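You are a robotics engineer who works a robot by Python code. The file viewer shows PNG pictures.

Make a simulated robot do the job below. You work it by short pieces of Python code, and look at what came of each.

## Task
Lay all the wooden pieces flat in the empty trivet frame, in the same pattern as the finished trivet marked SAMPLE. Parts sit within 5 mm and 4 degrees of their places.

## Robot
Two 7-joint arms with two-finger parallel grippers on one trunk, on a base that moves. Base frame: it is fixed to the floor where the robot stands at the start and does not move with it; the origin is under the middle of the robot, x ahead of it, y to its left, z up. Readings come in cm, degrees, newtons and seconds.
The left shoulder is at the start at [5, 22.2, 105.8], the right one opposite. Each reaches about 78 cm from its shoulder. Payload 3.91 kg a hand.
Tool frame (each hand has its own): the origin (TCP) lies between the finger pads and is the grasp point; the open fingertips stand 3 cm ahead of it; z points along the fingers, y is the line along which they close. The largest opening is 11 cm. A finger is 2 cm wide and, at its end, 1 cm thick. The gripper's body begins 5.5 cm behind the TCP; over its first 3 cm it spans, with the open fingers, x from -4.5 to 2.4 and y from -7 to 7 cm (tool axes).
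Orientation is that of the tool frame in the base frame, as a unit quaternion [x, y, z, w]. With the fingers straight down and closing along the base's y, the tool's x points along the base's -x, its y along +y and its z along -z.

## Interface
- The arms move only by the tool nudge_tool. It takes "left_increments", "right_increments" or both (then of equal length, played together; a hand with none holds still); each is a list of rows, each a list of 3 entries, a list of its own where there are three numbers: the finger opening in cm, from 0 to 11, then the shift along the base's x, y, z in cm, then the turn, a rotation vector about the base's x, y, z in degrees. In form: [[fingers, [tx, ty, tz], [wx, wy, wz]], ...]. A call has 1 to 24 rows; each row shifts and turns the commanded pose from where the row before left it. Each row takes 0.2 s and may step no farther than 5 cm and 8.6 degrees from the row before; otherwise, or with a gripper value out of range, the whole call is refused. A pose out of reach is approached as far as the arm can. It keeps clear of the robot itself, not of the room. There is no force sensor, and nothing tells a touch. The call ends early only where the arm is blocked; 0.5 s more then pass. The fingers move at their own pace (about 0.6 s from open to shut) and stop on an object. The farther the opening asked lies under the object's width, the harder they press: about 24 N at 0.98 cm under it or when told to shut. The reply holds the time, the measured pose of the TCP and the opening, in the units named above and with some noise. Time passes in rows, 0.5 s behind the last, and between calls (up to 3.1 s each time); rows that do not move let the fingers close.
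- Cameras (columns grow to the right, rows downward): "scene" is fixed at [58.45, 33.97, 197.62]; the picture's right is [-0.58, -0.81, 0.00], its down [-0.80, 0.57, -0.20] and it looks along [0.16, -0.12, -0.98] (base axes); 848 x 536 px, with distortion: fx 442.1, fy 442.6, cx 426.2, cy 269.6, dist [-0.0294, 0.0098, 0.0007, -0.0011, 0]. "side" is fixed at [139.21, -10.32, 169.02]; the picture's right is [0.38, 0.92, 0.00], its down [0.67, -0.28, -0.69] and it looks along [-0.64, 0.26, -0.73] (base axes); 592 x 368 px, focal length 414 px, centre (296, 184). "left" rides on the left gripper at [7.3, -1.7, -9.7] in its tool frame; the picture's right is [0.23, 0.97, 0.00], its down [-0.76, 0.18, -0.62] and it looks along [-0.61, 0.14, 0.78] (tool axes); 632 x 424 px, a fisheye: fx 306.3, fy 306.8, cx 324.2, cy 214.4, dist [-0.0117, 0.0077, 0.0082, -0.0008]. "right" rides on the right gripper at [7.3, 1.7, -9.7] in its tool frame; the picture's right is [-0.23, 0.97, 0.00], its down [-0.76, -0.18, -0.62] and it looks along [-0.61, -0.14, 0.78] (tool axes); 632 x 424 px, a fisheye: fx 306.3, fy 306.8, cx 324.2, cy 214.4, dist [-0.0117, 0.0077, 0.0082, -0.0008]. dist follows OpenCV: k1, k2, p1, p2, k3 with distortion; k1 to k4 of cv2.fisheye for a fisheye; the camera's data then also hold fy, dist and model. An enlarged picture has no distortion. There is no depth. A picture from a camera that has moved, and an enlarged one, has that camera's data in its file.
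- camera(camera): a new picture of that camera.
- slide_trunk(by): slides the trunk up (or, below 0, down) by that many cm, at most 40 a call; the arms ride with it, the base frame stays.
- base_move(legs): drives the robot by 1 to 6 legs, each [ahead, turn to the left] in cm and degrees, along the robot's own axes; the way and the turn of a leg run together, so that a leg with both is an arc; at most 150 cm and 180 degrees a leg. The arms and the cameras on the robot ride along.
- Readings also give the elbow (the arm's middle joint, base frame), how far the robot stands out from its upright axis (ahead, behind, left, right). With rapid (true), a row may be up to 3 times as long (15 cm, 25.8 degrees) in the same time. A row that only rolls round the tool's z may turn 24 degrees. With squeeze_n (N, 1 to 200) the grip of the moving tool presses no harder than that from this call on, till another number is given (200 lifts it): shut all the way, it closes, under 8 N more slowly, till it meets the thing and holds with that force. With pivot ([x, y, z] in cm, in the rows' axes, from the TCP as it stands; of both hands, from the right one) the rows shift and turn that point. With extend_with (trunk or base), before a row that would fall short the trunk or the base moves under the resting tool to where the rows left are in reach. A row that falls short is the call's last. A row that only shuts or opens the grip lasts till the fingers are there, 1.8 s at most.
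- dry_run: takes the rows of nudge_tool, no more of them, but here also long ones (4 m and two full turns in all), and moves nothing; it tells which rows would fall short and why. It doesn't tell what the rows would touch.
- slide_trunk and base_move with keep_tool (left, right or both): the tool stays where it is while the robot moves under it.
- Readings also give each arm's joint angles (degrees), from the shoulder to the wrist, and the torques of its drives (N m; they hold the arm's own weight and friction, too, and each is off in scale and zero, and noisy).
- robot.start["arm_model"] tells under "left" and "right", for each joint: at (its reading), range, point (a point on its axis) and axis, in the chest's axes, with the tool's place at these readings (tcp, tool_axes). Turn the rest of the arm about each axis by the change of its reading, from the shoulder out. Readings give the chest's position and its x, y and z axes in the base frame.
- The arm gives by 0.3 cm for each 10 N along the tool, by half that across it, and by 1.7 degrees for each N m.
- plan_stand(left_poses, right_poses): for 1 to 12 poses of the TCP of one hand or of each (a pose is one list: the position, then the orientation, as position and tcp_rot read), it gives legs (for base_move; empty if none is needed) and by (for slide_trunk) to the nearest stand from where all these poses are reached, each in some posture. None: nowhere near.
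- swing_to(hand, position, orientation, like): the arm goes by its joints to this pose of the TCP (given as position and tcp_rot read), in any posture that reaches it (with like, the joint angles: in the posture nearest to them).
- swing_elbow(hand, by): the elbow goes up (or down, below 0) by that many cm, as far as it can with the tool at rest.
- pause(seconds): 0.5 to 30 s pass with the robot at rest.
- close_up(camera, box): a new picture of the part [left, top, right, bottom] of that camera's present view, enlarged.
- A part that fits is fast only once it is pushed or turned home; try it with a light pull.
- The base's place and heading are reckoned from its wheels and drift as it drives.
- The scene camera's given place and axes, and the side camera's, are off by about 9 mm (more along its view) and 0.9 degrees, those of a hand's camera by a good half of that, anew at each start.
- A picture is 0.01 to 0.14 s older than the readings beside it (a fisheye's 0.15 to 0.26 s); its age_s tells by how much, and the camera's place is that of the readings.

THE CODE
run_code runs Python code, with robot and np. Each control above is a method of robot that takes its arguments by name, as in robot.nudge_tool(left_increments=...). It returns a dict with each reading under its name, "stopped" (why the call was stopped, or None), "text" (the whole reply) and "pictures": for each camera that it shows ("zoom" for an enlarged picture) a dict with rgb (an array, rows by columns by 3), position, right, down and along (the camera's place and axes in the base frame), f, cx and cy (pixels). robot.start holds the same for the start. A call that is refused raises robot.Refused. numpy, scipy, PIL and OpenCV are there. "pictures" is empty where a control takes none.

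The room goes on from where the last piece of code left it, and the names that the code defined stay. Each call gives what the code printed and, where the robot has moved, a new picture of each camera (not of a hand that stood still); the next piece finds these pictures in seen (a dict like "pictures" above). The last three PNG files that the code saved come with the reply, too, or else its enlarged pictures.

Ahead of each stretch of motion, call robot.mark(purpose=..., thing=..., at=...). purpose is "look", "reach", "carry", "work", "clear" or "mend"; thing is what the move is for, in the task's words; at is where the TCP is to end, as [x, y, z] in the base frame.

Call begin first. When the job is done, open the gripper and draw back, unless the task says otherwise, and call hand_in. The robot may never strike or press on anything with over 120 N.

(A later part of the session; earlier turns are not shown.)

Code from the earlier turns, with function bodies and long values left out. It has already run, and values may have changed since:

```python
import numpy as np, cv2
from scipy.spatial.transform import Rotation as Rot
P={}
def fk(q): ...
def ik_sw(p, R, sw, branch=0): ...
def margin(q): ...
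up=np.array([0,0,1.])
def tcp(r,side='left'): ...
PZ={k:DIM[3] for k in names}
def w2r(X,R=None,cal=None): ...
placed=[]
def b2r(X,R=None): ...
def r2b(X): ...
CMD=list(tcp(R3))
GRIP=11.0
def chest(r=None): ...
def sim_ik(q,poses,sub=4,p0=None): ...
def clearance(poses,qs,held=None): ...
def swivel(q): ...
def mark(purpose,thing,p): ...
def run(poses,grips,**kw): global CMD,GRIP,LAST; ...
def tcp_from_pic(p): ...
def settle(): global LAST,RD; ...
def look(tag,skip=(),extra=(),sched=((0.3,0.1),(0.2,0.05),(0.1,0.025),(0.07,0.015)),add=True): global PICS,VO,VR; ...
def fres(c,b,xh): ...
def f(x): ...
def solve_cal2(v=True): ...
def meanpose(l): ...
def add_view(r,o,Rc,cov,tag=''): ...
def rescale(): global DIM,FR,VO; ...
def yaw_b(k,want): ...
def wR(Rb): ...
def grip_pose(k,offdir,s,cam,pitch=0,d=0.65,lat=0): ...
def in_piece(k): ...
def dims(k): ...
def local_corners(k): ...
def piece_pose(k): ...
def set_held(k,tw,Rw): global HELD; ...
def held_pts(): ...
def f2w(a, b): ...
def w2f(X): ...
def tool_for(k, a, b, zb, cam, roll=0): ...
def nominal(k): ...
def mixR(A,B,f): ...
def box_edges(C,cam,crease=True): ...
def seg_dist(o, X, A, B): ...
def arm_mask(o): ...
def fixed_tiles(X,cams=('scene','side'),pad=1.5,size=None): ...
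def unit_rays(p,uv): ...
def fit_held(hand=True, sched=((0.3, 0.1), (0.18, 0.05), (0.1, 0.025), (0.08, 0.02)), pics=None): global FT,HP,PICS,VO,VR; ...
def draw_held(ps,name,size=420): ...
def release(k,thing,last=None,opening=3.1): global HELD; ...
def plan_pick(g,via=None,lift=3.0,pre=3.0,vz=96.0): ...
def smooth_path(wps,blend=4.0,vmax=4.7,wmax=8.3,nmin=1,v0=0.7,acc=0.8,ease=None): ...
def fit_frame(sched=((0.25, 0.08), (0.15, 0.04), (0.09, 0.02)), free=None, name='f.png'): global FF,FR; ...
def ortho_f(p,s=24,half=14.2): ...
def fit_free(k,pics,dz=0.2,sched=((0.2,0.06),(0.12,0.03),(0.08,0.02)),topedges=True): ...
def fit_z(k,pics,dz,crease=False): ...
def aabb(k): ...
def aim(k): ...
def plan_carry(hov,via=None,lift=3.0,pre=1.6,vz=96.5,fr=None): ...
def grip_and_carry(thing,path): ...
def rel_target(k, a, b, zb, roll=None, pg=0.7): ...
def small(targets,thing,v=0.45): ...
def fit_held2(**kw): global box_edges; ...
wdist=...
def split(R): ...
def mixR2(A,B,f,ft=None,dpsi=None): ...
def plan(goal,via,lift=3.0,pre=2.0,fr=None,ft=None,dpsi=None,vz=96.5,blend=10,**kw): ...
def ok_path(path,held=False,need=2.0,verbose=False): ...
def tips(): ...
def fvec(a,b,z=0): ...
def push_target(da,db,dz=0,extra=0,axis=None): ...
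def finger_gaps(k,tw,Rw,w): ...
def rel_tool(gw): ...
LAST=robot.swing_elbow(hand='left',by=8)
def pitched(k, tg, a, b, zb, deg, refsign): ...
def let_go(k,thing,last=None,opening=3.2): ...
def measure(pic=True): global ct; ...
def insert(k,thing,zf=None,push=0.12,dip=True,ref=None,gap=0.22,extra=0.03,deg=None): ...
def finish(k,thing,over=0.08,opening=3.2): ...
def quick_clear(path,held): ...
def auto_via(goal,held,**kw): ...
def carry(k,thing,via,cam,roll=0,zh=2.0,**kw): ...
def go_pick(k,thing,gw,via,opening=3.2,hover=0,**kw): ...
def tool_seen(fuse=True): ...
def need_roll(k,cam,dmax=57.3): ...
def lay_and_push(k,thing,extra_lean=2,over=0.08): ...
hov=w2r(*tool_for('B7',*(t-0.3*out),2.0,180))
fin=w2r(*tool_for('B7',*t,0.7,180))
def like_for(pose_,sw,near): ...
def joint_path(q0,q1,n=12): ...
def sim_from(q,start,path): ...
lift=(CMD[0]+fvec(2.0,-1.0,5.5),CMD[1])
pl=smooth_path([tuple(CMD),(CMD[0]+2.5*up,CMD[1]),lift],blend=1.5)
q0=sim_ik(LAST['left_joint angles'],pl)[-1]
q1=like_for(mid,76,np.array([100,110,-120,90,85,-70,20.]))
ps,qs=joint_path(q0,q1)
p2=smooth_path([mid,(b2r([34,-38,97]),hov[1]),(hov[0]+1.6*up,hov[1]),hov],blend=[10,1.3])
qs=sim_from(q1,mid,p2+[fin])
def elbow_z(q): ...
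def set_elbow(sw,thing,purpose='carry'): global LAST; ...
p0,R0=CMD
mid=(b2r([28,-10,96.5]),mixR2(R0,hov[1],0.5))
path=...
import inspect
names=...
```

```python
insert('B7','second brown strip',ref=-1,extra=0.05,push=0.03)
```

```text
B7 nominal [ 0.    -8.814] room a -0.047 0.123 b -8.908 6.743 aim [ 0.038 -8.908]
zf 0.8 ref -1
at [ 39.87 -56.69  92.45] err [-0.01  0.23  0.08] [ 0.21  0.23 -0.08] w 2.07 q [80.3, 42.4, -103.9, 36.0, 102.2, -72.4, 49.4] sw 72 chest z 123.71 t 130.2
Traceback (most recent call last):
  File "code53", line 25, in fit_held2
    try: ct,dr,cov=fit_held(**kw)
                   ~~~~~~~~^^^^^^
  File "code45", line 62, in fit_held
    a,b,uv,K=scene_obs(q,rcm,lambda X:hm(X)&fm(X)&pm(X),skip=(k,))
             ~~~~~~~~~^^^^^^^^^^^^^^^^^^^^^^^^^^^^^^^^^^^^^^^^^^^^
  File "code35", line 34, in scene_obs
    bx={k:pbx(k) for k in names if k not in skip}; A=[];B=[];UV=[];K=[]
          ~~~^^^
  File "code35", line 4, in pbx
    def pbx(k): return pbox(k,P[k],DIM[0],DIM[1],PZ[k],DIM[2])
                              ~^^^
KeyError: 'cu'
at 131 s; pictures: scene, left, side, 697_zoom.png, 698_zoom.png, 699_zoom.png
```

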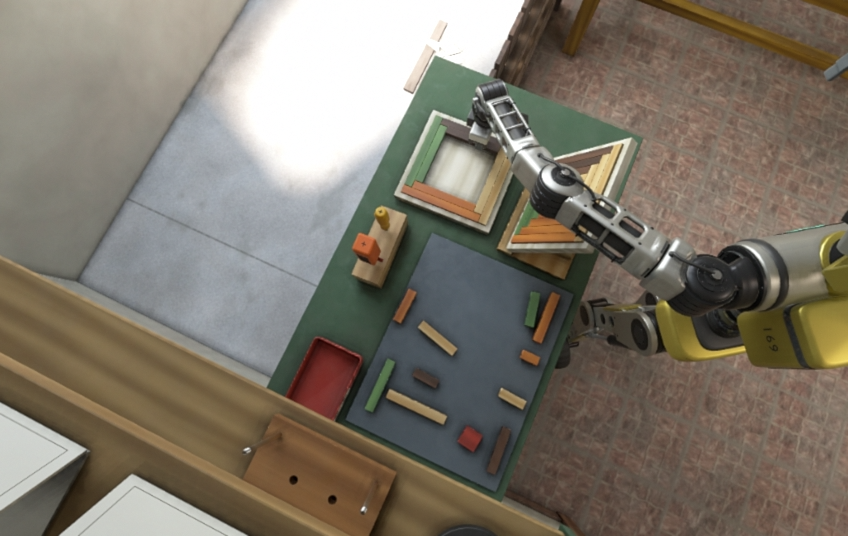

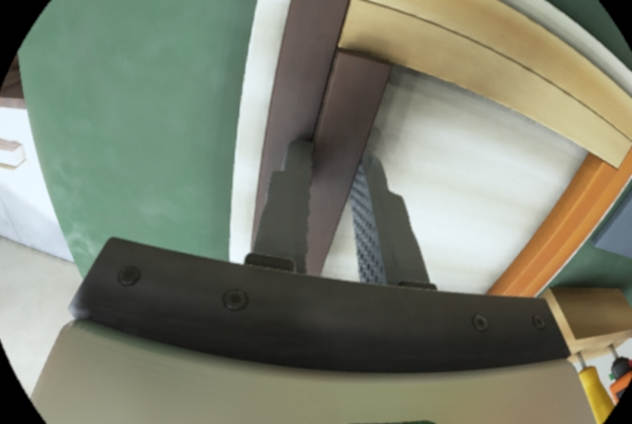

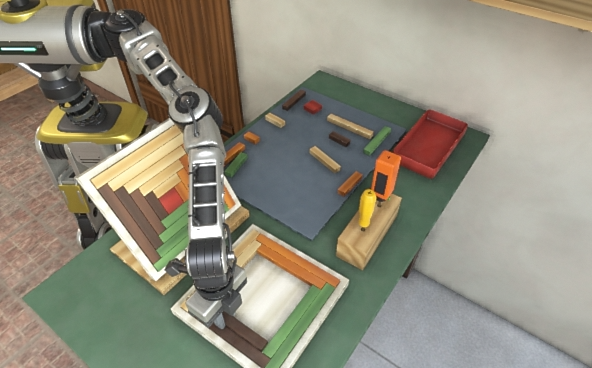

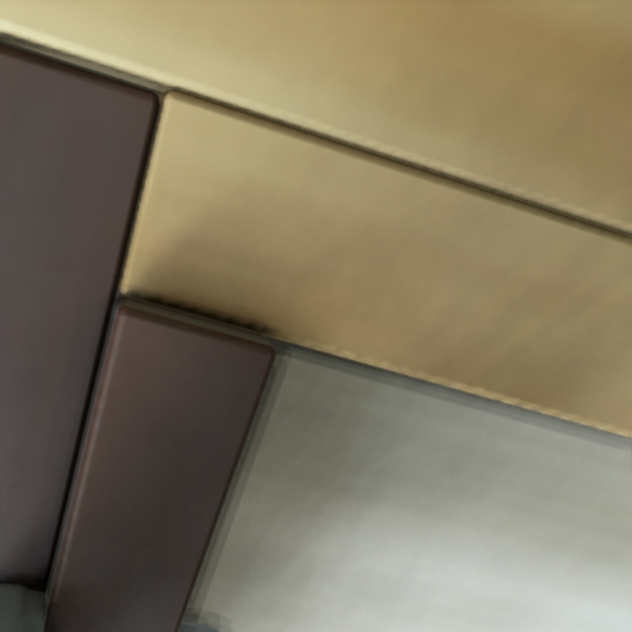

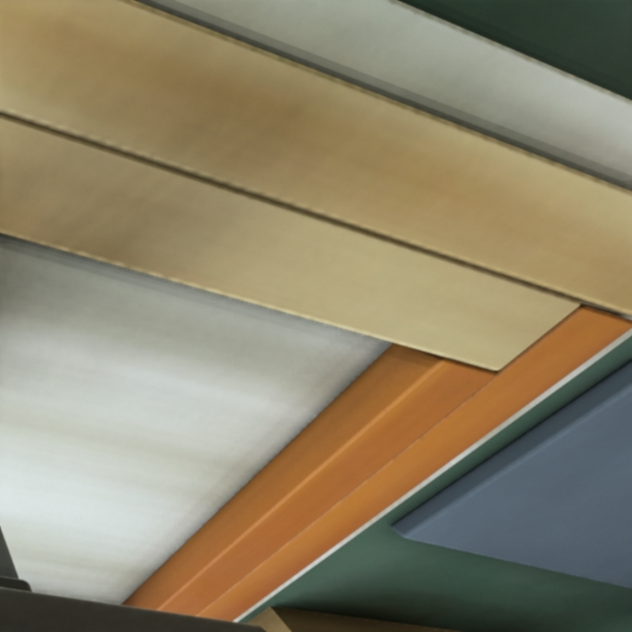

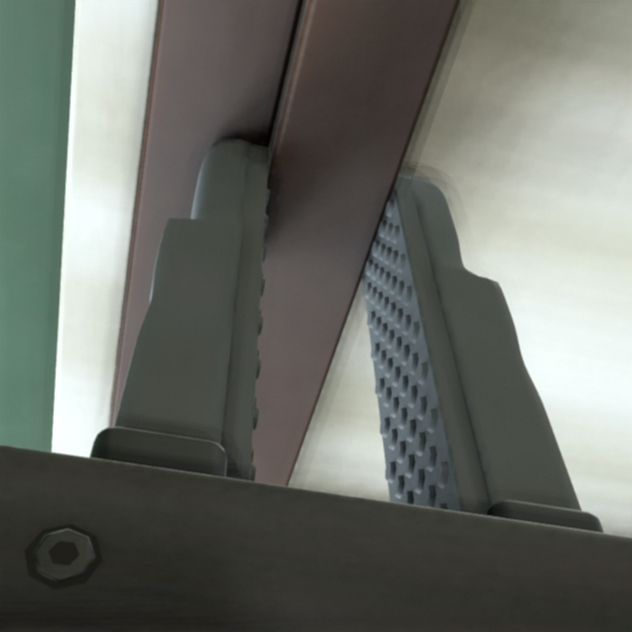

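```python
names=list(P.keys())
import re
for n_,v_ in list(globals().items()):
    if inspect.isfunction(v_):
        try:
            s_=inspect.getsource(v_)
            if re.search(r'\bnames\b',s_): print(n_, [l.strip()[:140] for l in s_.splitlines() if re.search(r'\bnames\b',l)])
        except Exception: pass
measure()
```

```text
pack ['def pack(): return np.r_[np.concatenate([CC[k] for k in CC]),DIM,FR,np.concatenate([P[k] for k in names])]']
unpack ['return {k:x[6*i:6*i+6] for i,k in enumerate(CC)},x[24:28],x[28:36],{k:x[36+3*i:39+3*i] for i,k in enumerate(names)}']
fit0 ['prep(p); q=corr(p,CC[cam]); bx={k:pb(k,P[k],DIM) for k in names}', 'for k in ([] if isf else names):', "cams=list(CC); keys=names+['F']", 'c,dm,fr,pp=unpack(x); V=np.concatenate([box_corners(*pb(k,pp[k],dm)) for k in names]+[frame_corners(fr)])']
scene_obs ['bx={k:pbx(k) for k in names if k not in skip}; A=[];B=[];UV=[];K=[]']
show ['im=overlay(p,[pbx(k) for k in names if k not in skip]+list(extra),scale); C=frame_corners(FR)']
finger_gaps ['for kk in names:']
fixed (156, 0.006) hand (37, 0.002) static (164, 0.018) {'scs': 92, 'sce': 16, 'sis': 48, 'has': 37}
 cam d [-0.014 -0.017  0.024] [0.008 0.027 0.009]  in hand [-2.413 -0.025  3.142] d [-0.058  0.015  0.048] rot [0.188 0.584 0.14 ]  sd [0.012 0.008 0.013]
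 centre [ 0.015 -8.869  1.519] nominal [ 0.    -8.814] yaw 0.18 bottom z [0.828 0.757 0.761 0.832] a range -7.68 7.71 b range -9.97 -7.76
at 131 s; pictures: a.png, b.png
```

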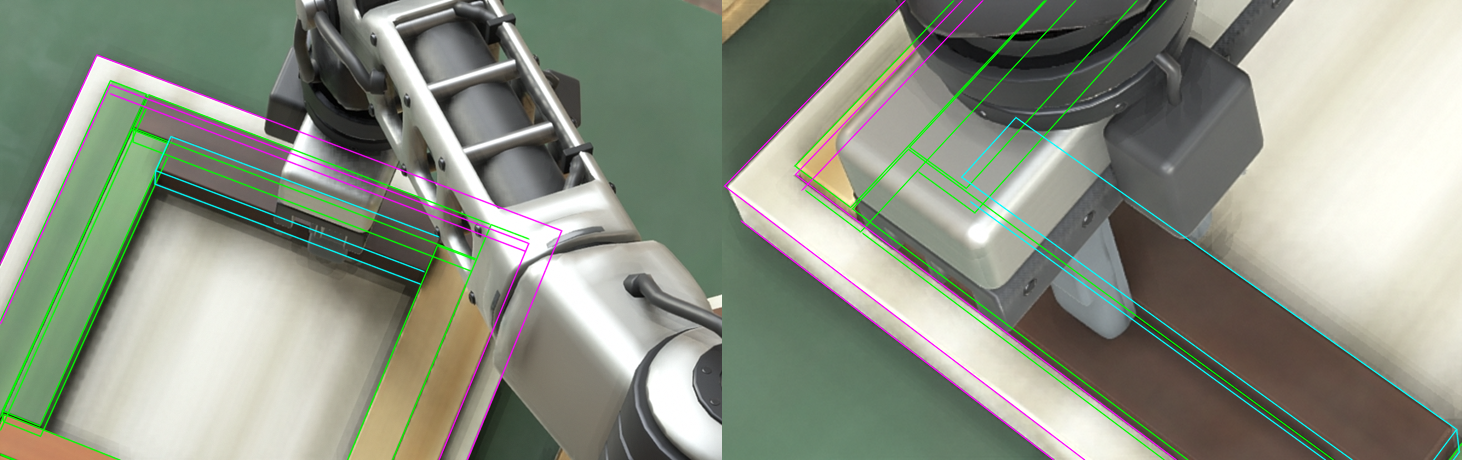

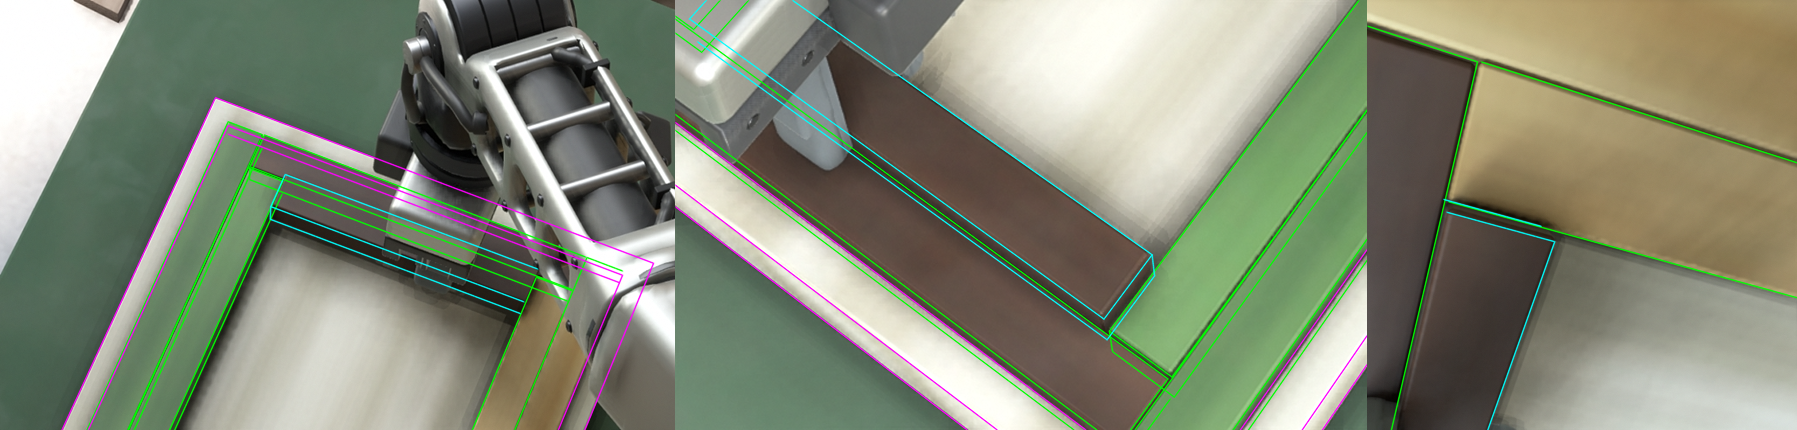

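```python
finish('B7','second brown strip',over=0.0)
gw=grip_pose('C7',180,1.0,+1,d=0.62)
print(r2b(w2r(*gw)[0]), wdist(w2r(*gw)), finger_gaps('C7',*gw,3.2))
g=w2r(*gw); via=auto_via(g,False,pre=3.0); path=plan(g,via,pre=3.0); ok_path(path,verbose=True)
```

```text
B7 nominal [ 0.    -8.814] room a -0.047 0.123 b -8.908 6.743 aim [ 0.038 -8.908]
gap 0.04
B7 nominal [ 0.    -8.814] room a -0.047 0.123 b -8.908 6.743 aim [ 0.038 -8.908]
at [ 39.86 -56.74  92.47] err [-0.01  0.22  0.1 ] [0.32 0.26 0.1 ] w 2.07 q [80.3, 42.2, -103.9, 35.7, 102.1, -72.5, 49.4] sw 72 chest z 123.71 t 131.2
at [ 39.74 -56.9   92.43] err [-0.04  0.02  0.06] [0.35 0.15 0.07] w 3.16 q [80.3, 42.0, -103.9, 35.6, 102.1, -72.5, 49.5] sw 72 chest z 123.71 t 132.0
[[25.596 12.771 91.215]] 56.63616242996216 [((7.45, 'B3'), 0.5), ((3.26, 'B3'), 0.5)]
via [(36, -35, 97), (33, -19, 97)] 9.0
rows 20 q end [ 107.  125. -120.   38.   97.  -72.  -31.] J2max 130.0 J4 38.0 91.0 J7 -31.0 57.0 sw [73, 76, 79, 76, 76] 77
 clear [((4.0, 0), ('upper', 'sample')), ((8.3, 0), ('fore', 'sample')), ((9.3, 8), ('hand', 'orange')), ((9.3, 9), ('wrist', 'orange'))] low z [90.6, 92.4, 92.7, 93.1, 93.4, 93.7, 93.9, 94.0, 94.0, 93.9, 93.6, 93.3, 92.9, 92.5, 92.1, 91.8, 91.5, 91.0, 89.3, 88.2]
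[[  82.   43. -104.   38.  102.  -73.   50.]
 [  85.   48. -105.   45.  100.  -74.   53.]
 [  87.   57. -106.   57.   99.  -73.   56.]
 [  88.   66. -106.   67.   96.  -73.   57.]
 [  90.   75. -107.   75.   94.  -73.   57.]
 [  91.   83. -107.   82.   92.  -74.   55.]
 [  91.   91. -107.   86.   91.  -74.   51.]
 [  91.   98. -107.   89.   90.  -75.   47.]
 [  91.  105. -106.   91.   89.  -75.   42.]
 [  91.  111. -106.   91.   89.  -75.   36.]
 [  90.  117. -106.   90.   90.  -74.   29.]
 [  90.  121. -107.   87.   91.  -73.   21.]
 [  91.  125. -108.   83.   92.  -73.   14.]
 [  91.  128. -109.   78.   93.  -72.    5.]
 [  93.  129. -110.   71.   94.  -72.   -4.]
 [  95.  130. -111.   62.   96.  -73.  -13.]
 [  97.  129. -113.   53.   97.  -74.  -20.]
 [ 100.  127. -114.   44.   98.  -74.  -27.]
 [ 104.  126. -118.   40.   97.  -73.  -30.]
 [ 107.  125. -120.   38.   97.  -72.  -31.]]
  every row is in reach
at 132 s; pictures: scene, left, side
```

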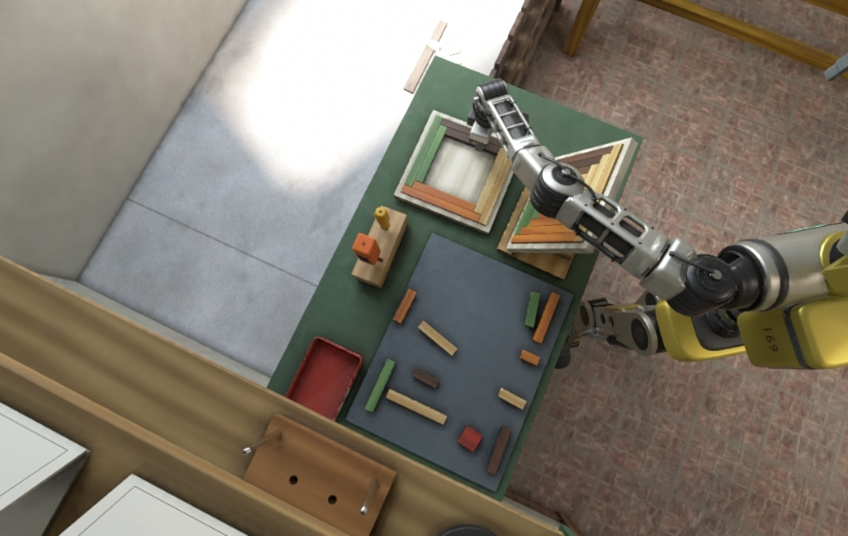

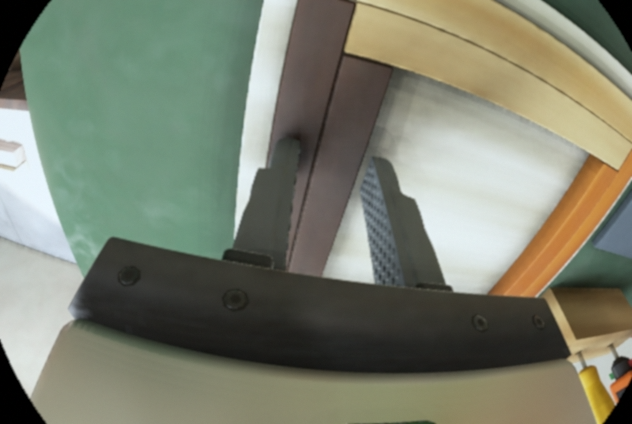

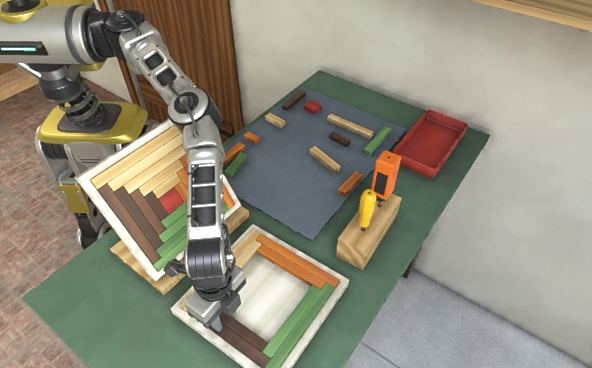

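```python
go_pick('C7','third cream strip',gw,via)
```

```text
finger gaps [((7.45, 'B3'), 0.5), ((3.26, 'B3'), 0.5)] wrist 56.6
rows 20 q end [ 107.  125. -120.   38.   97.  -72.  -31.] J2max 130.0 J4 38.0 91.0 J7 -31.0 57.0 sw [73, 76, 79, 76, 76] 77
 clear [((4.0, 0), ('upper', 'sample')), ((8.3, 0), ('fore', 'sample')), ((9.3, 8), ('hand', 'orange')), ((9.3, 9), ('wrist', 'orange'))] low z [90.6, 92.4, 92.7, 93.1, 93.4, 93.7, 93.9, 94.0, 94.0, 93.9, 93.6, 93.3, 92.9, 92.5, 92.1, 91.8, 91.5, 91.0, 89.3, 88.2]
  every row is in reach
at [25.65 13.02 91.4 ] err [-0.08  0.24  0.18] [0.13 0.39 0.1 ] w 3.16 q [107.7, 125.8, -117.9, 38.2, 93.7, -73.7, -30.4] sw 80 chest z 123.61 t 136.3
view n 125 med 0.0123 inl 0.78 d [-0.125  0.055  0.157] [0.082 0.172 0.115] sd [0.045 0.044 0.036 0.169 0.194 0.086]
cal t [ 0.659 -0.383 -0.465] psi -0.147 s -0.0023 he [-0.437 -0.386  0.375] [-0.389 -0.452 -0.039]
   C7 at [-0.1   -0.139 -0.039 -0.111 -0.179  0.07 ]
C7 tip along/lat/z [ 1.11  -0.165 -0.448] yaw 0.09 tilt [ 0.162 -0.277]
[((7.59, 'B3'), 0.64), ((3.44, 'B3'), 0.31)]
frame moved [-0.003 -0.   ] -0.01
   C11 off [-0.01  -0.052] yaw 0.02
   O10 off [ 0.041 -0.01 ] yaw 0.15
   G10 off [ 0.055 -0.03 ] yaw 0.08
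   B9 off [ 0.023 -0.06 ] yaw 0.01
   C9 off [-0.063 -0.038] yaw 0.02
   O8 off [-0.035  0.094] yaw 0.04
   G8 off [0.118 0.006] yaw -0.06
   B7 off [-0.009 -0.026] yaw 0.17
at 137 s; pictures: scene, left, side, f.png
```

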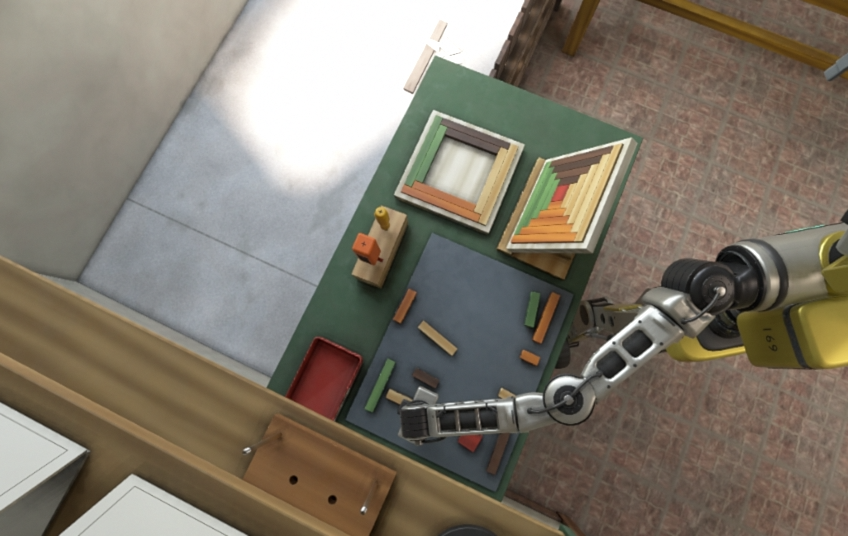

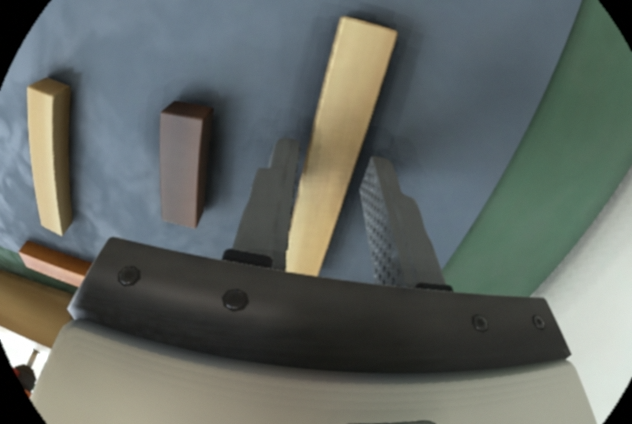

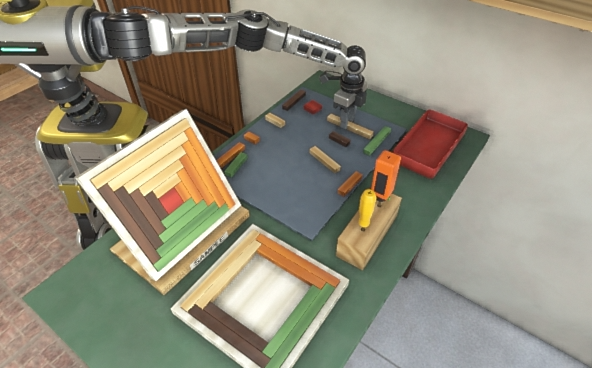

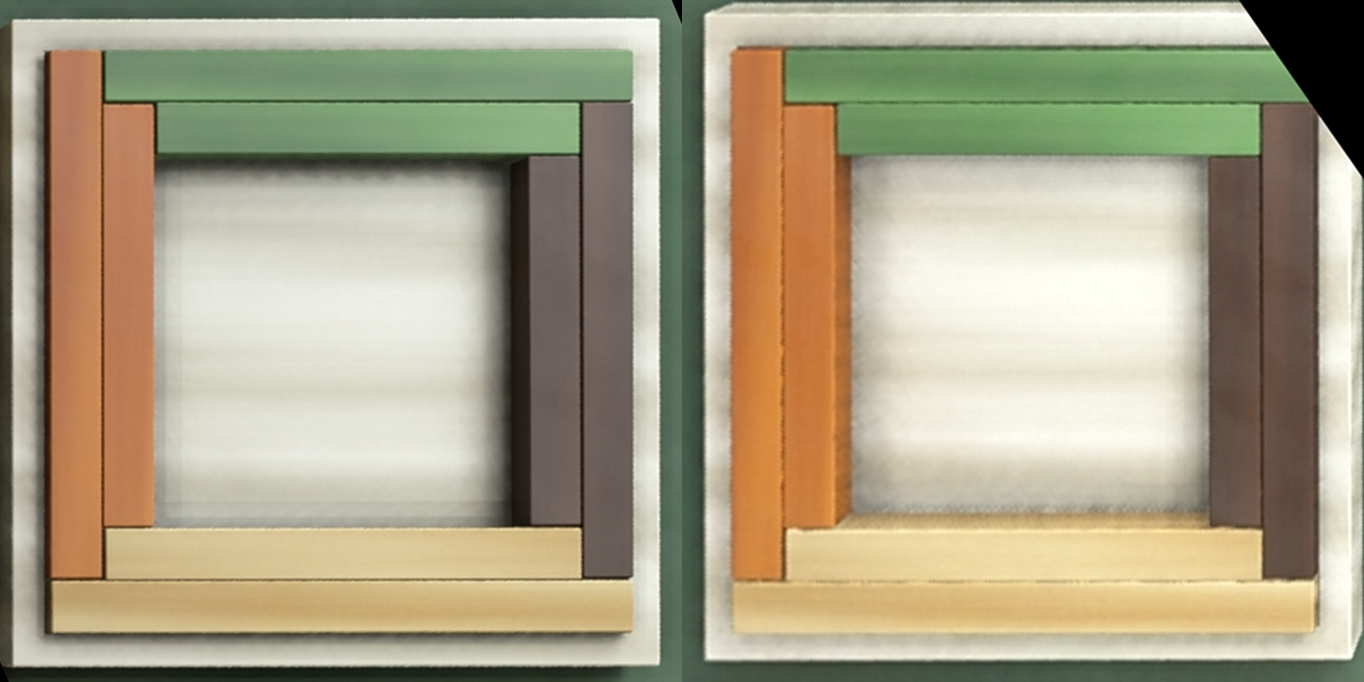

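```python
carry('C7','third cream strip',None,90)
```

```text
C7 nominal [-6.611  0.   ] room a -6.715 6.764 b -0.049 0.134 aim [-6.715  0.042]
via [(30, -19, 97), (33.5, -35, 97)] 6.6
C7 nominal [-6.611  0.   ] room a -6.715 6.764 b -0.049 0.134 aim [-6.715  0.042]
held [-1.111  0.     3.273] wrist 48.9 49.0
rows 19 q end [  87.   68. -111.   74.   95.  -66.  -28.] J2max 132.0 J4 41.0 98.0 J7 -29.0 -11.0 sw [80, 79, 81, 78, 73] 70
 clear [((6.6, 2), ('piece', 'tray')), ((6.7, 18), ('upper', 'sample')), ((7.5, 11), ('hand', 'stand')), ((7.7, 12), ('piece', 'stand'))] low z [88.4, 90.2, 90.6, 91.0, 91.3, 91.7, 92.1, 92.5, 92.8, 92.9, 93.0, 93.0, 92.7, 92.4, 92.0, 91.7, 90.9, 89.8, 88.1]
  every row is in reach
at [25.64 13.01 91.4 ] err [-0.07  0.24  0.18] [ 0.27  0.31 -0.01] w 2.09 q [107.7, 125.8, -117.9, 38.3, 93.7, -73.6, -30.3] sw 80 chest z 123.61 t 137.3
at [ 35.55 -46.82  93.92] err [0.04 0.04 0.06] [ 0.27 -0.05 -0.02] w 2.09 q [87.9, 68.7, -109.6, 75.0, 94.7, -69.3, -27.9] sw 72 chest z 123.7 t 141.3
fixed (105, 0.008) hand (44, 0.012) static (226, 0.014) {'scs': 4, 'sce': 20, 'sis': 71, 'sie': 10, 'has': 44}
 cam d [0.062 0.007 0.016] [-0.105 -0.02  -0.087]  in hand [-1.073 -0.006  3.355] d [ 0.037 -0.006  0.082] rot [ 0.249  0.419 -0.084]  sd [0.016 0.011 0.023]
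 centre [-6.325  0.071  2.774] nominal [-6.611  0.   ] yaw -0.02 bottom z [2.121 1.98  1.977 2.117] a range -7.41 -5.24 b range -7.62 7.77
at 142 s; pictures: scene, left, side, a.png, b.png
```

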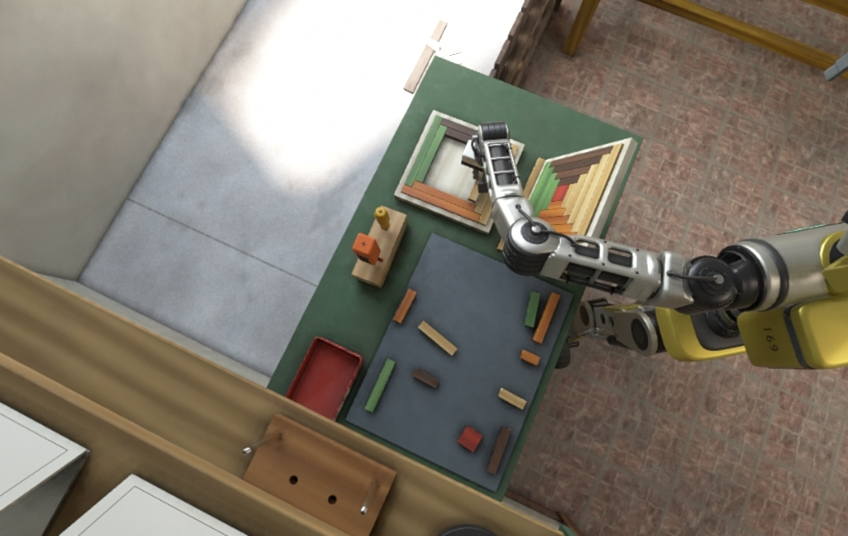

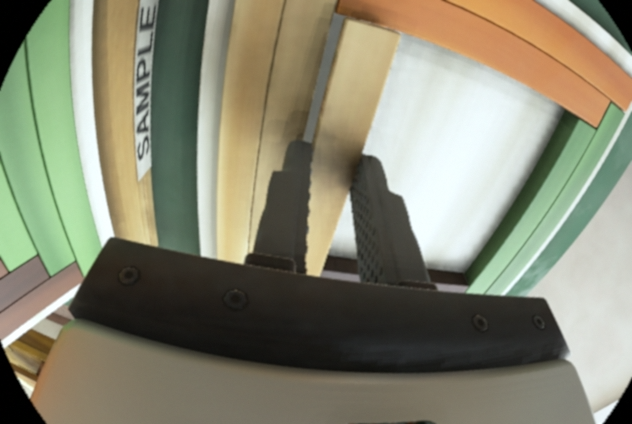

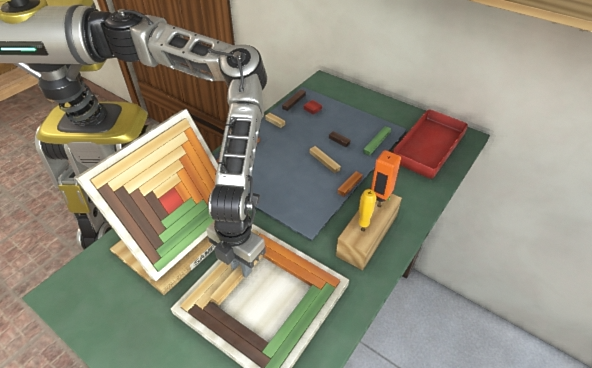

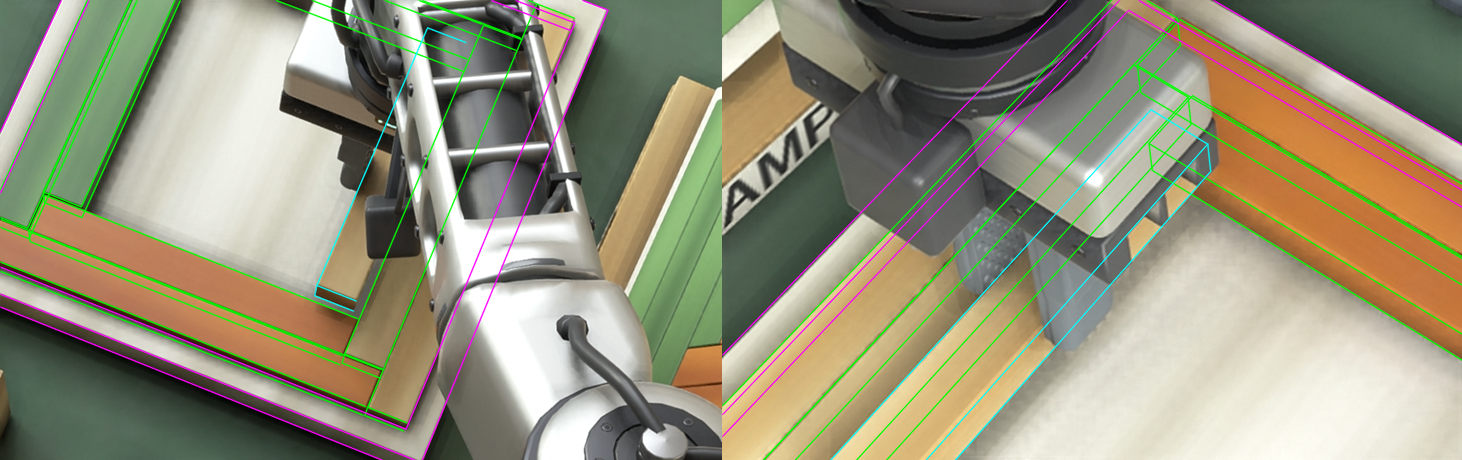

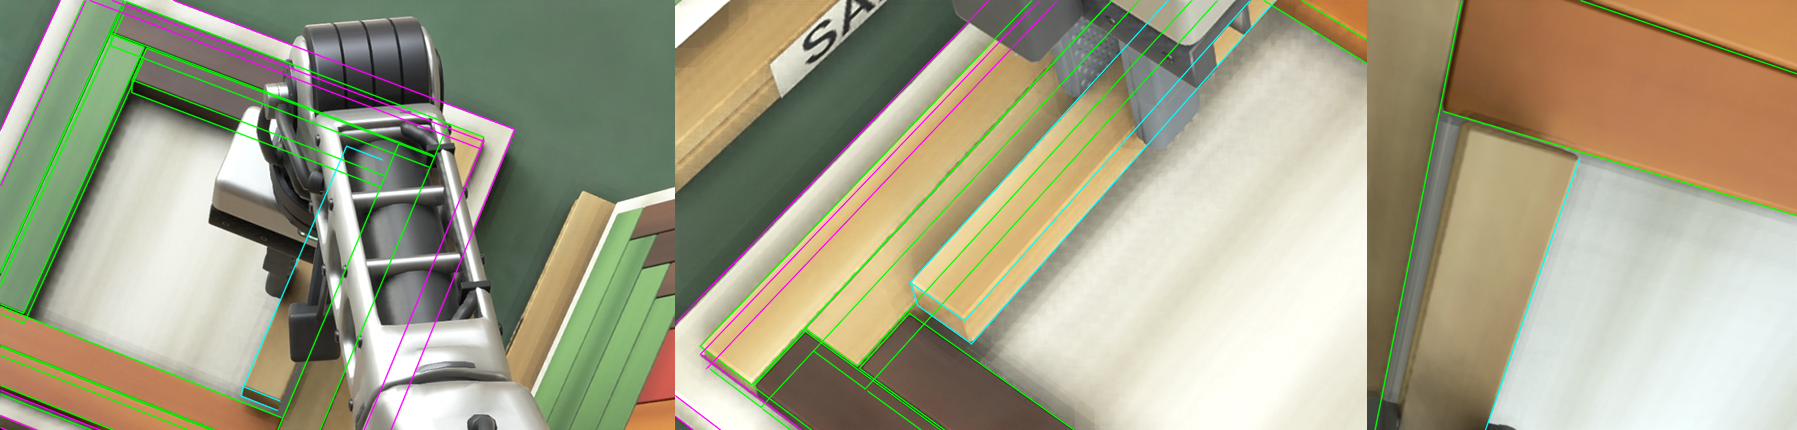

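```python
insert('C7','third cream strip',ref=-1,extra=0.05,push=0.03)
```

```text
C7 nominal [-6.611  0.   ] room a -6.715 6.764 b -0.049 0.134 aim [-6.715  0.042]
zf 0.54 ref -1
at [ 35.23 -46.74  92.44] err [0.04 0.23 0.11] [ 0.4  -0.49 -0.04] w 2.09 q [85.8, 68.7, -109.6, 75.6, 94.1, -66.6, -27.0] sw 71 chest z 123.7 t 143.3
fixed (75, 0.014) hand (44, 0.009) static (165, 0.014) {'scs': 2, 'sce': 2, 'sis': 71, 'has': 44}
 cam d [ 0.02  -0.073  0.012] [-0.17  -0.024 -0.001]  in hand [-1.118 -0.008  3.382] d [-0.044 -0.002  0.028] rot [0.339 0.751 0.036]  sd [0.074 0.113 0.043]
 centre [-6.702  0.037  1.265] nominal [-6.611  0.   ] yaw -0.05 bottom z [0.575 0.501 0.506 0.58 ] a range -7.79 -5.61 b range -7.66 7.73
at 144 s; pictures: scene, left, side, a.png, b.png
```

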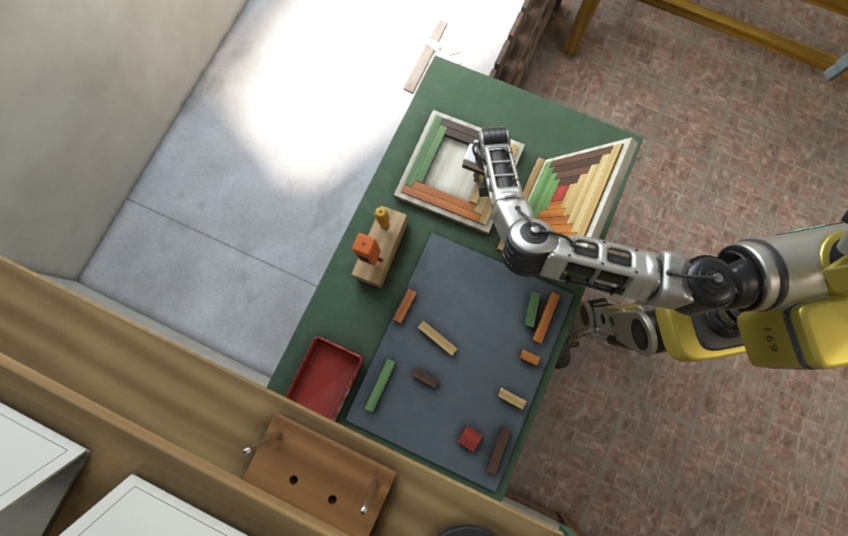

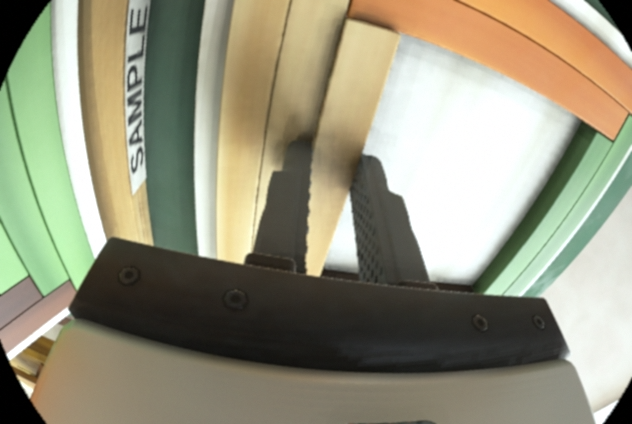

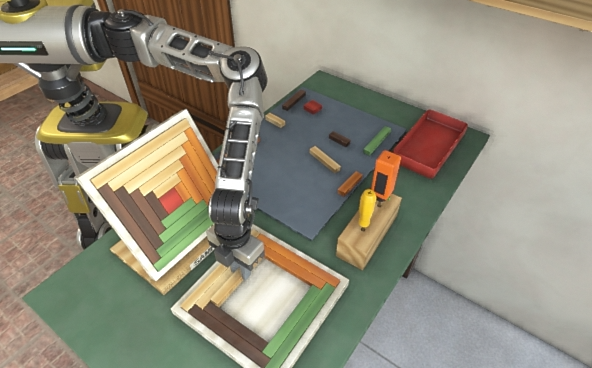

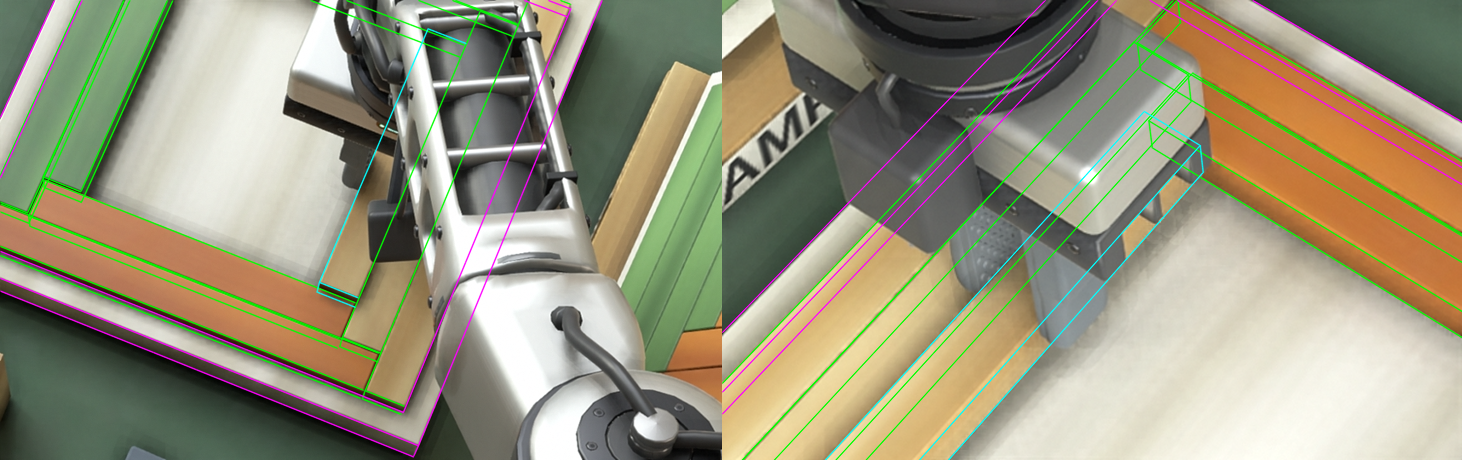

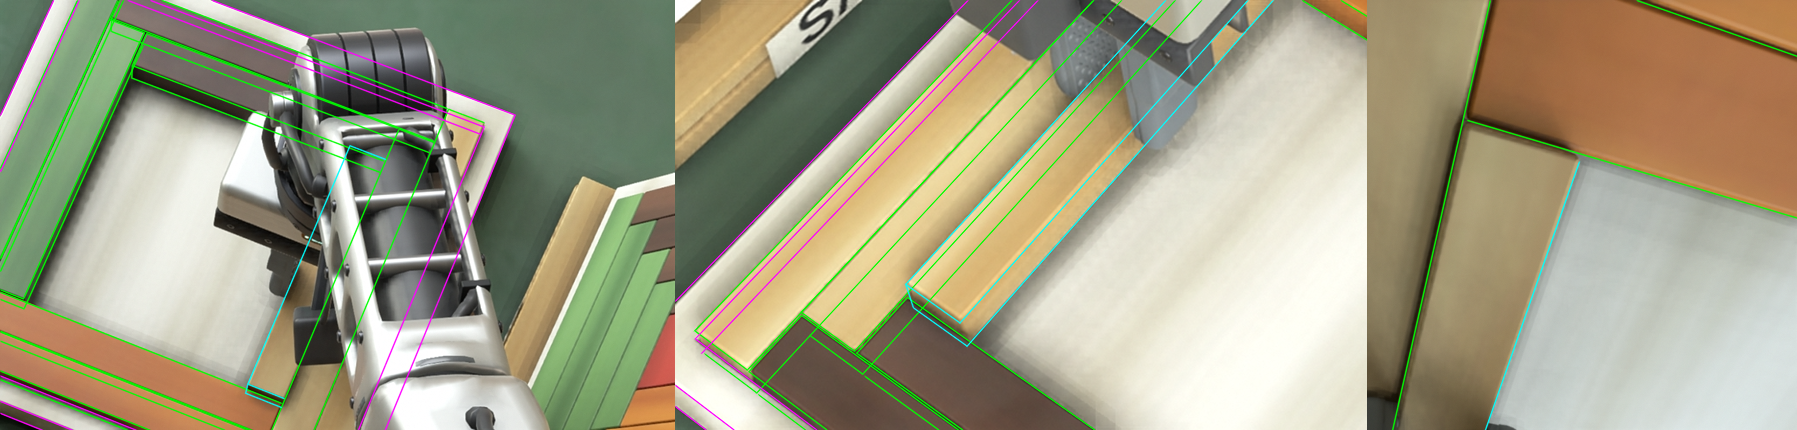

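```python
finish('C7','third cream strip',over=0.0)
for k in ('O6','G4','O2'):
    print(k, r2b(w2r(np.r_[P[k][:2],PZ[k]])).round(2), round(yaw_b(k,90),1), PZ[k])
for s in (3,4,4.5,5):
  for cam in (1,-1):
    for pitch in (0,-6):
        gw=grip_pose('O6',90,s,cam,pitch=pitch,d=0.62); g=w2r(*gw)
        print(s,cam,pitch,r2b(g[0])[0].round(1), round(wdist(g),1), finger_gaps('O6',*gw,3.2))
```

```text
C7 nominal [-6.611  0.   ] room a -6.715 6.764 b -0.049 0.134 aim [-6.715  0.042]
gap 0.013
C7 nominal [-6.611  0.   ] room a -6.715 6.764 b -0.049 0.134 aim [-6.715  0.042]
at [ 35.19 -46.75  92.43] err [0.01 0.2  0.1 ] [-0.09  0.05  0.12] w 3.16 q [85.7, 68.7, -109.4, 75.3, 94.8, -66.6, -27.6] sw 71 chest z 123.7 t 144.4
O6 [[  5.99 -20.57  88.83]] 90.5 88.83497881794175
G4 [[  9.99 -21.02  88.83]] 100.9 88.83497881794175
O2 [[ 5.96 -9.64 88.83]] 179.5 88.83497881794175
3 1 0 [  6.  -17.6  91.2] 24.0 [((-0.39, 'G4'), 0.5), ((3.73, 'G4'), 0.5)]
3 1 -6 [  6.  -17.9  91.2] 23.0 [((-0.39, 'G4'), 0.5), ((3.73, 'G4'), 0.5)]
3 -1 0 [  6.  -17.6  91.2] 24.0 [((3.73, 'G4'), 0.5), ((-0.39, 'G4'), 0.5)]
3 -1 -6 [  6.  -17.9  91.2] 23.0 [((3.73, 'G4'), 0.5), ((-0.39, 'G4'), 0.5)]
4 1 0 [  6.  -16.6  91.2] 24.5 [((-0.39, 'G4'), 0.5), ((3.73, 'G4'), 0.5)]
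4 1 -6 [  6.  -16.9  91.2] 23.4 [((-0.39, 'G4'), 0.5), ((3.73, 'G4'), 0.5)]
4 -1 0 [  6.  -16.6  91.2] 24.5 [((3.73, 'G4'), 0.5), ((-0.39, 'G4'), 0.5)]
4 -1 -6 [  6.  -16.9  91.2] 23.4 [((3.73, 'G4'), 0.5), ((-0.39, 'G4'), 0.5)]
4.5 1 0 [  5.9 -16.1  91.2] 24.8 [((-0.24, 'G4'), 0.5), ((3.73, 'G4'), 0.5)]
4.5 1 -6 [  6.  -16.4  91.2] 23.7 [((-0.23, 'G4'), 0.5), ((3.73, 'G4'), 0.5)]
4.5 -1 0 [  5.9 -16.1  91.2] 24.8 [((3.73, 'G4'), 0.5), ((-0.24, 'G4'), 0.5)]
4.5 -1 -6 [  6.  -16.4  91.2] 23.7 [((3.73, 'G4'), 0.5), ((-0.23, 'G4'), 0.5)]
5 1 0 [  5.9 -15.6  91.2] 25.1 [((0.26, 'G4'), 0.5), ((3.74, 'G4'), 0.5)]
5 1 -6 [  5.9 -15.9  91.2] 23.9 [((0.26, 'G4'), 0.5), ((3.74, 'G4'), 0.5)]
5 -1 0 [  5.9 -15.6  91.2] 25.1 [((3.74, 'G4'), 0.5), ((0.26, 'G4'), 0.5)]
5 -1 -6 [  5.9 -15.9  91.2] 23.9 [((3.74, 'G4'), 0.5), ((0.26, 'G4'), 0.5)]
at 144 s; pictures: scene, left, side
```

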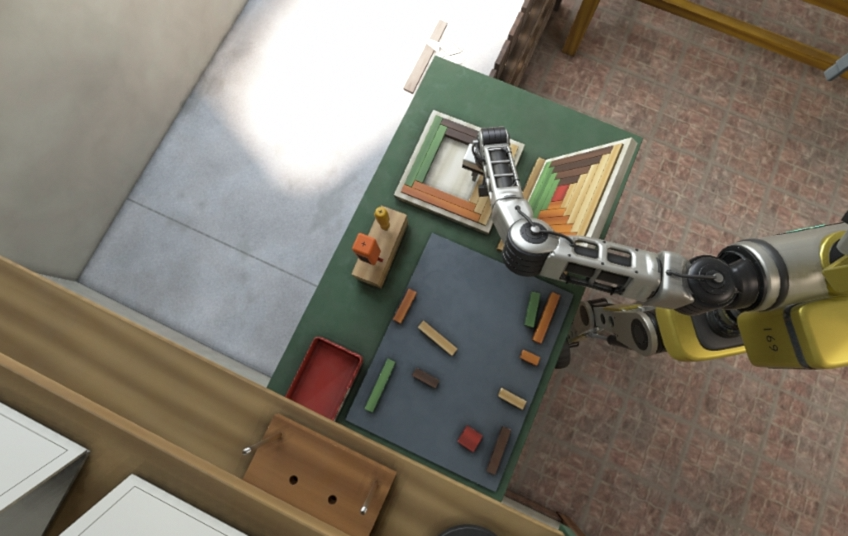

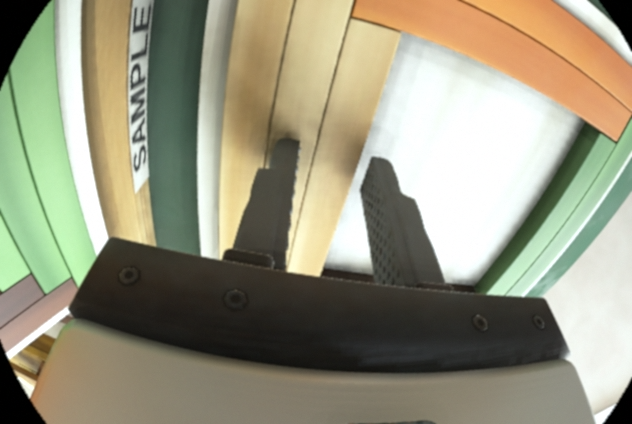

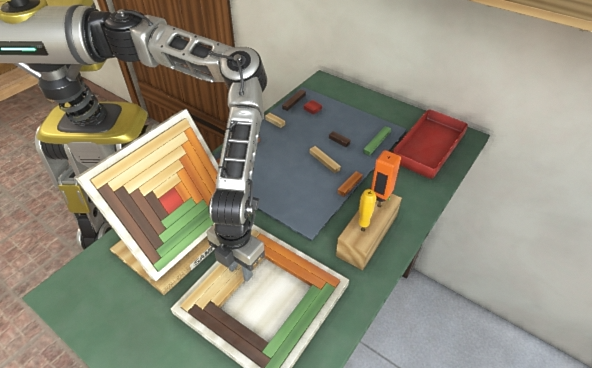

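```python
gw=grip_pose('O6',90,5.3,+1,d=0.62); g=w2r(*gw); print(finger_gaps('O6',*gw,3.2), wdist(g))
for via in ([(32,-33,97),(25,-17,96.5)],[(31,-30,97),(20,-15,96)],[(32,-27,97),(16,-14,95.5)]):
  for pre in ([0.6,0.6,2.6],):
    path=plan(g,via,pre=pre); print(via, 'min wd', min(wdist(p) for p in path).round(1)); ok_path(path,verbose=(via[0][0]==31))
print(robot.start['arm_model']['left'])
```

```text
[((0.55, 'G4'), 0.5), ((3.56, 'O2'), 0.5)] 25.231870416022566
[(32, -33, 97), (25, -17, 96.5)] min wd 24.9
rows 16 q end [  69.  146. -128.  137.   62.  -45.  -38.] J2max 147.0 J4 76.0 138.0 J7 -50.0 -27.0 sw [72, 79, 79, 62] 47
 clear [((6.1, 6), ('hand', 'sample')), ((6.2, 5), ('hand', 'stand')), ((7.1, 0), ('upper', 'sample')), ((7.2, 5), ('hand', 'brace'))] low z [90.5, 92.4, 92.8, 93.3, 93.7, 93.8, 93.8, 93.6, 93.3, 92.8, 92.2, 91.6, 91.2, 90.6, 89.2, 88.2]
  every row is in reach
[(31, -30, 97), (20, -15, 96)] min wd 25.0
rows 15 q end [  70.  146. -128.  137.   62.  -45.  -38.] J2max 147.0 J4 76.0 138.0 J7 -51.0 -27.0 sw [73, 79, 77, 52] 47
 clear [((5.0, 6), ('hand', 'sample')), ((5.8, 5), ('hand', 'stand')), ((6.5, 5), ('hand', 'brace')), ((7.1, 0), ('upper', 'sample'))] low z [90.6, 92.4, 92.8, 93.2, 93.6, 93.7, 93.6, 93.4, 93.1, 92.5, 91.9, 91.3, 90.8, 89.2, 88.2]
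[[  87.   69. -109.   76.   95.  -69.  -27.]
 [  90.   73. -109.   80.   93.  -71.  -27.]
 [  91.   80. -109.   86.   92.  -72.  -28.]
 [  92.   88. -109.   92.   89.  -73.  -30.]
 [  92.   97. -108.   98.   88.  -74.  -33.]
 [  92.  106. -107.  103.   86.  -75.  -36.]
 [  91.  114. -107.  108.   85.  -75.  -40.]
 [  89.  123. -107.  113.   83.  -74.  -44.]
 [  88.  132. -108.  117.   82.  -72.  -48.]
 [  86.  140. -110.  123.   80.  -69.  -51.]
 [  84.  147. -113.  129.   76.  -66.  -51.]
 [  77.  147. -117.  134.   74.  -59.  -49.]
 [  68.  147. -121.  138.   70.  -48.  -45.]
 [  68.  147. -125.  138.   65.  -45.  -40.]
 [  70.  146. -128.  137.   62.  -45.  -38.]]
  every row is in reach
[(32, -27, 97), (16, -14, 95.5)] min wd 24.9
rows 16 q end [  69.  146. -128.  137.   62.  -44.  -38.] J2max 147.0 J4 76.0 138.0 J7 -52.0 -27.0 sw [72, 78, 78, 60] 47
 clear [((6.0, 7), ('hand', 'sample')), ((6.6, 5), ('hand', 'stand')), ((7.1, 0), ('upper', 'sample')), ((7.7, 6), ('hand', 'brace'))] low z [90.5, 92.3, 92.7, 93.0, 93.4, 93.6, 93.6, 93.5, 93.2, 92.8, 92.4, 91.8, 91.3, 90.6, 89.2, 88.2]
  every row is in reach
{'at': [108.92, 35.56, -71.08, 101.02, 112.9, -115.17, 73.27], 'range': [[-66.0, 170.0], [-23.0, 147.0], [-147.0, 147.0], [2.0, 144.0], [-164.0, 164.0], [-115.0, 115.0], [-172.0, 172.0]], 'point': [[5.0, 15.78, 0.0], [5.0, 22.22, 0.0], [11.87, 27.42, 2.36], [28.73, 37.99, 8.82], [32.8, 30.85, 13.45], [37.91, 13.88, 21.78], [37.9, 13.88, 16.28]], 'axis': [[0.0, -1.0, 0.0], [-0.3243, 0.0, 0.946], [-0.7696, -0.5815, -0.2638], [0.4851, -0.2637, -0.8338], [-0.2606, 0.8665, -0.4257], [-0.9577, -0.2877, 0.0006], [0.0004, 0.0006, 1.0]], 'slides': [False, False, False, False, False, False, False], 'tcp': [37.9, 13.87, 2.78], 'tool_axes': [[-1.0, 0.0002, 0.0004], [0.0002, 1.0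, -0.0006], [-0.0004, -0.0006, -1.0]]}
at 144 s; pictures: scene, side
```

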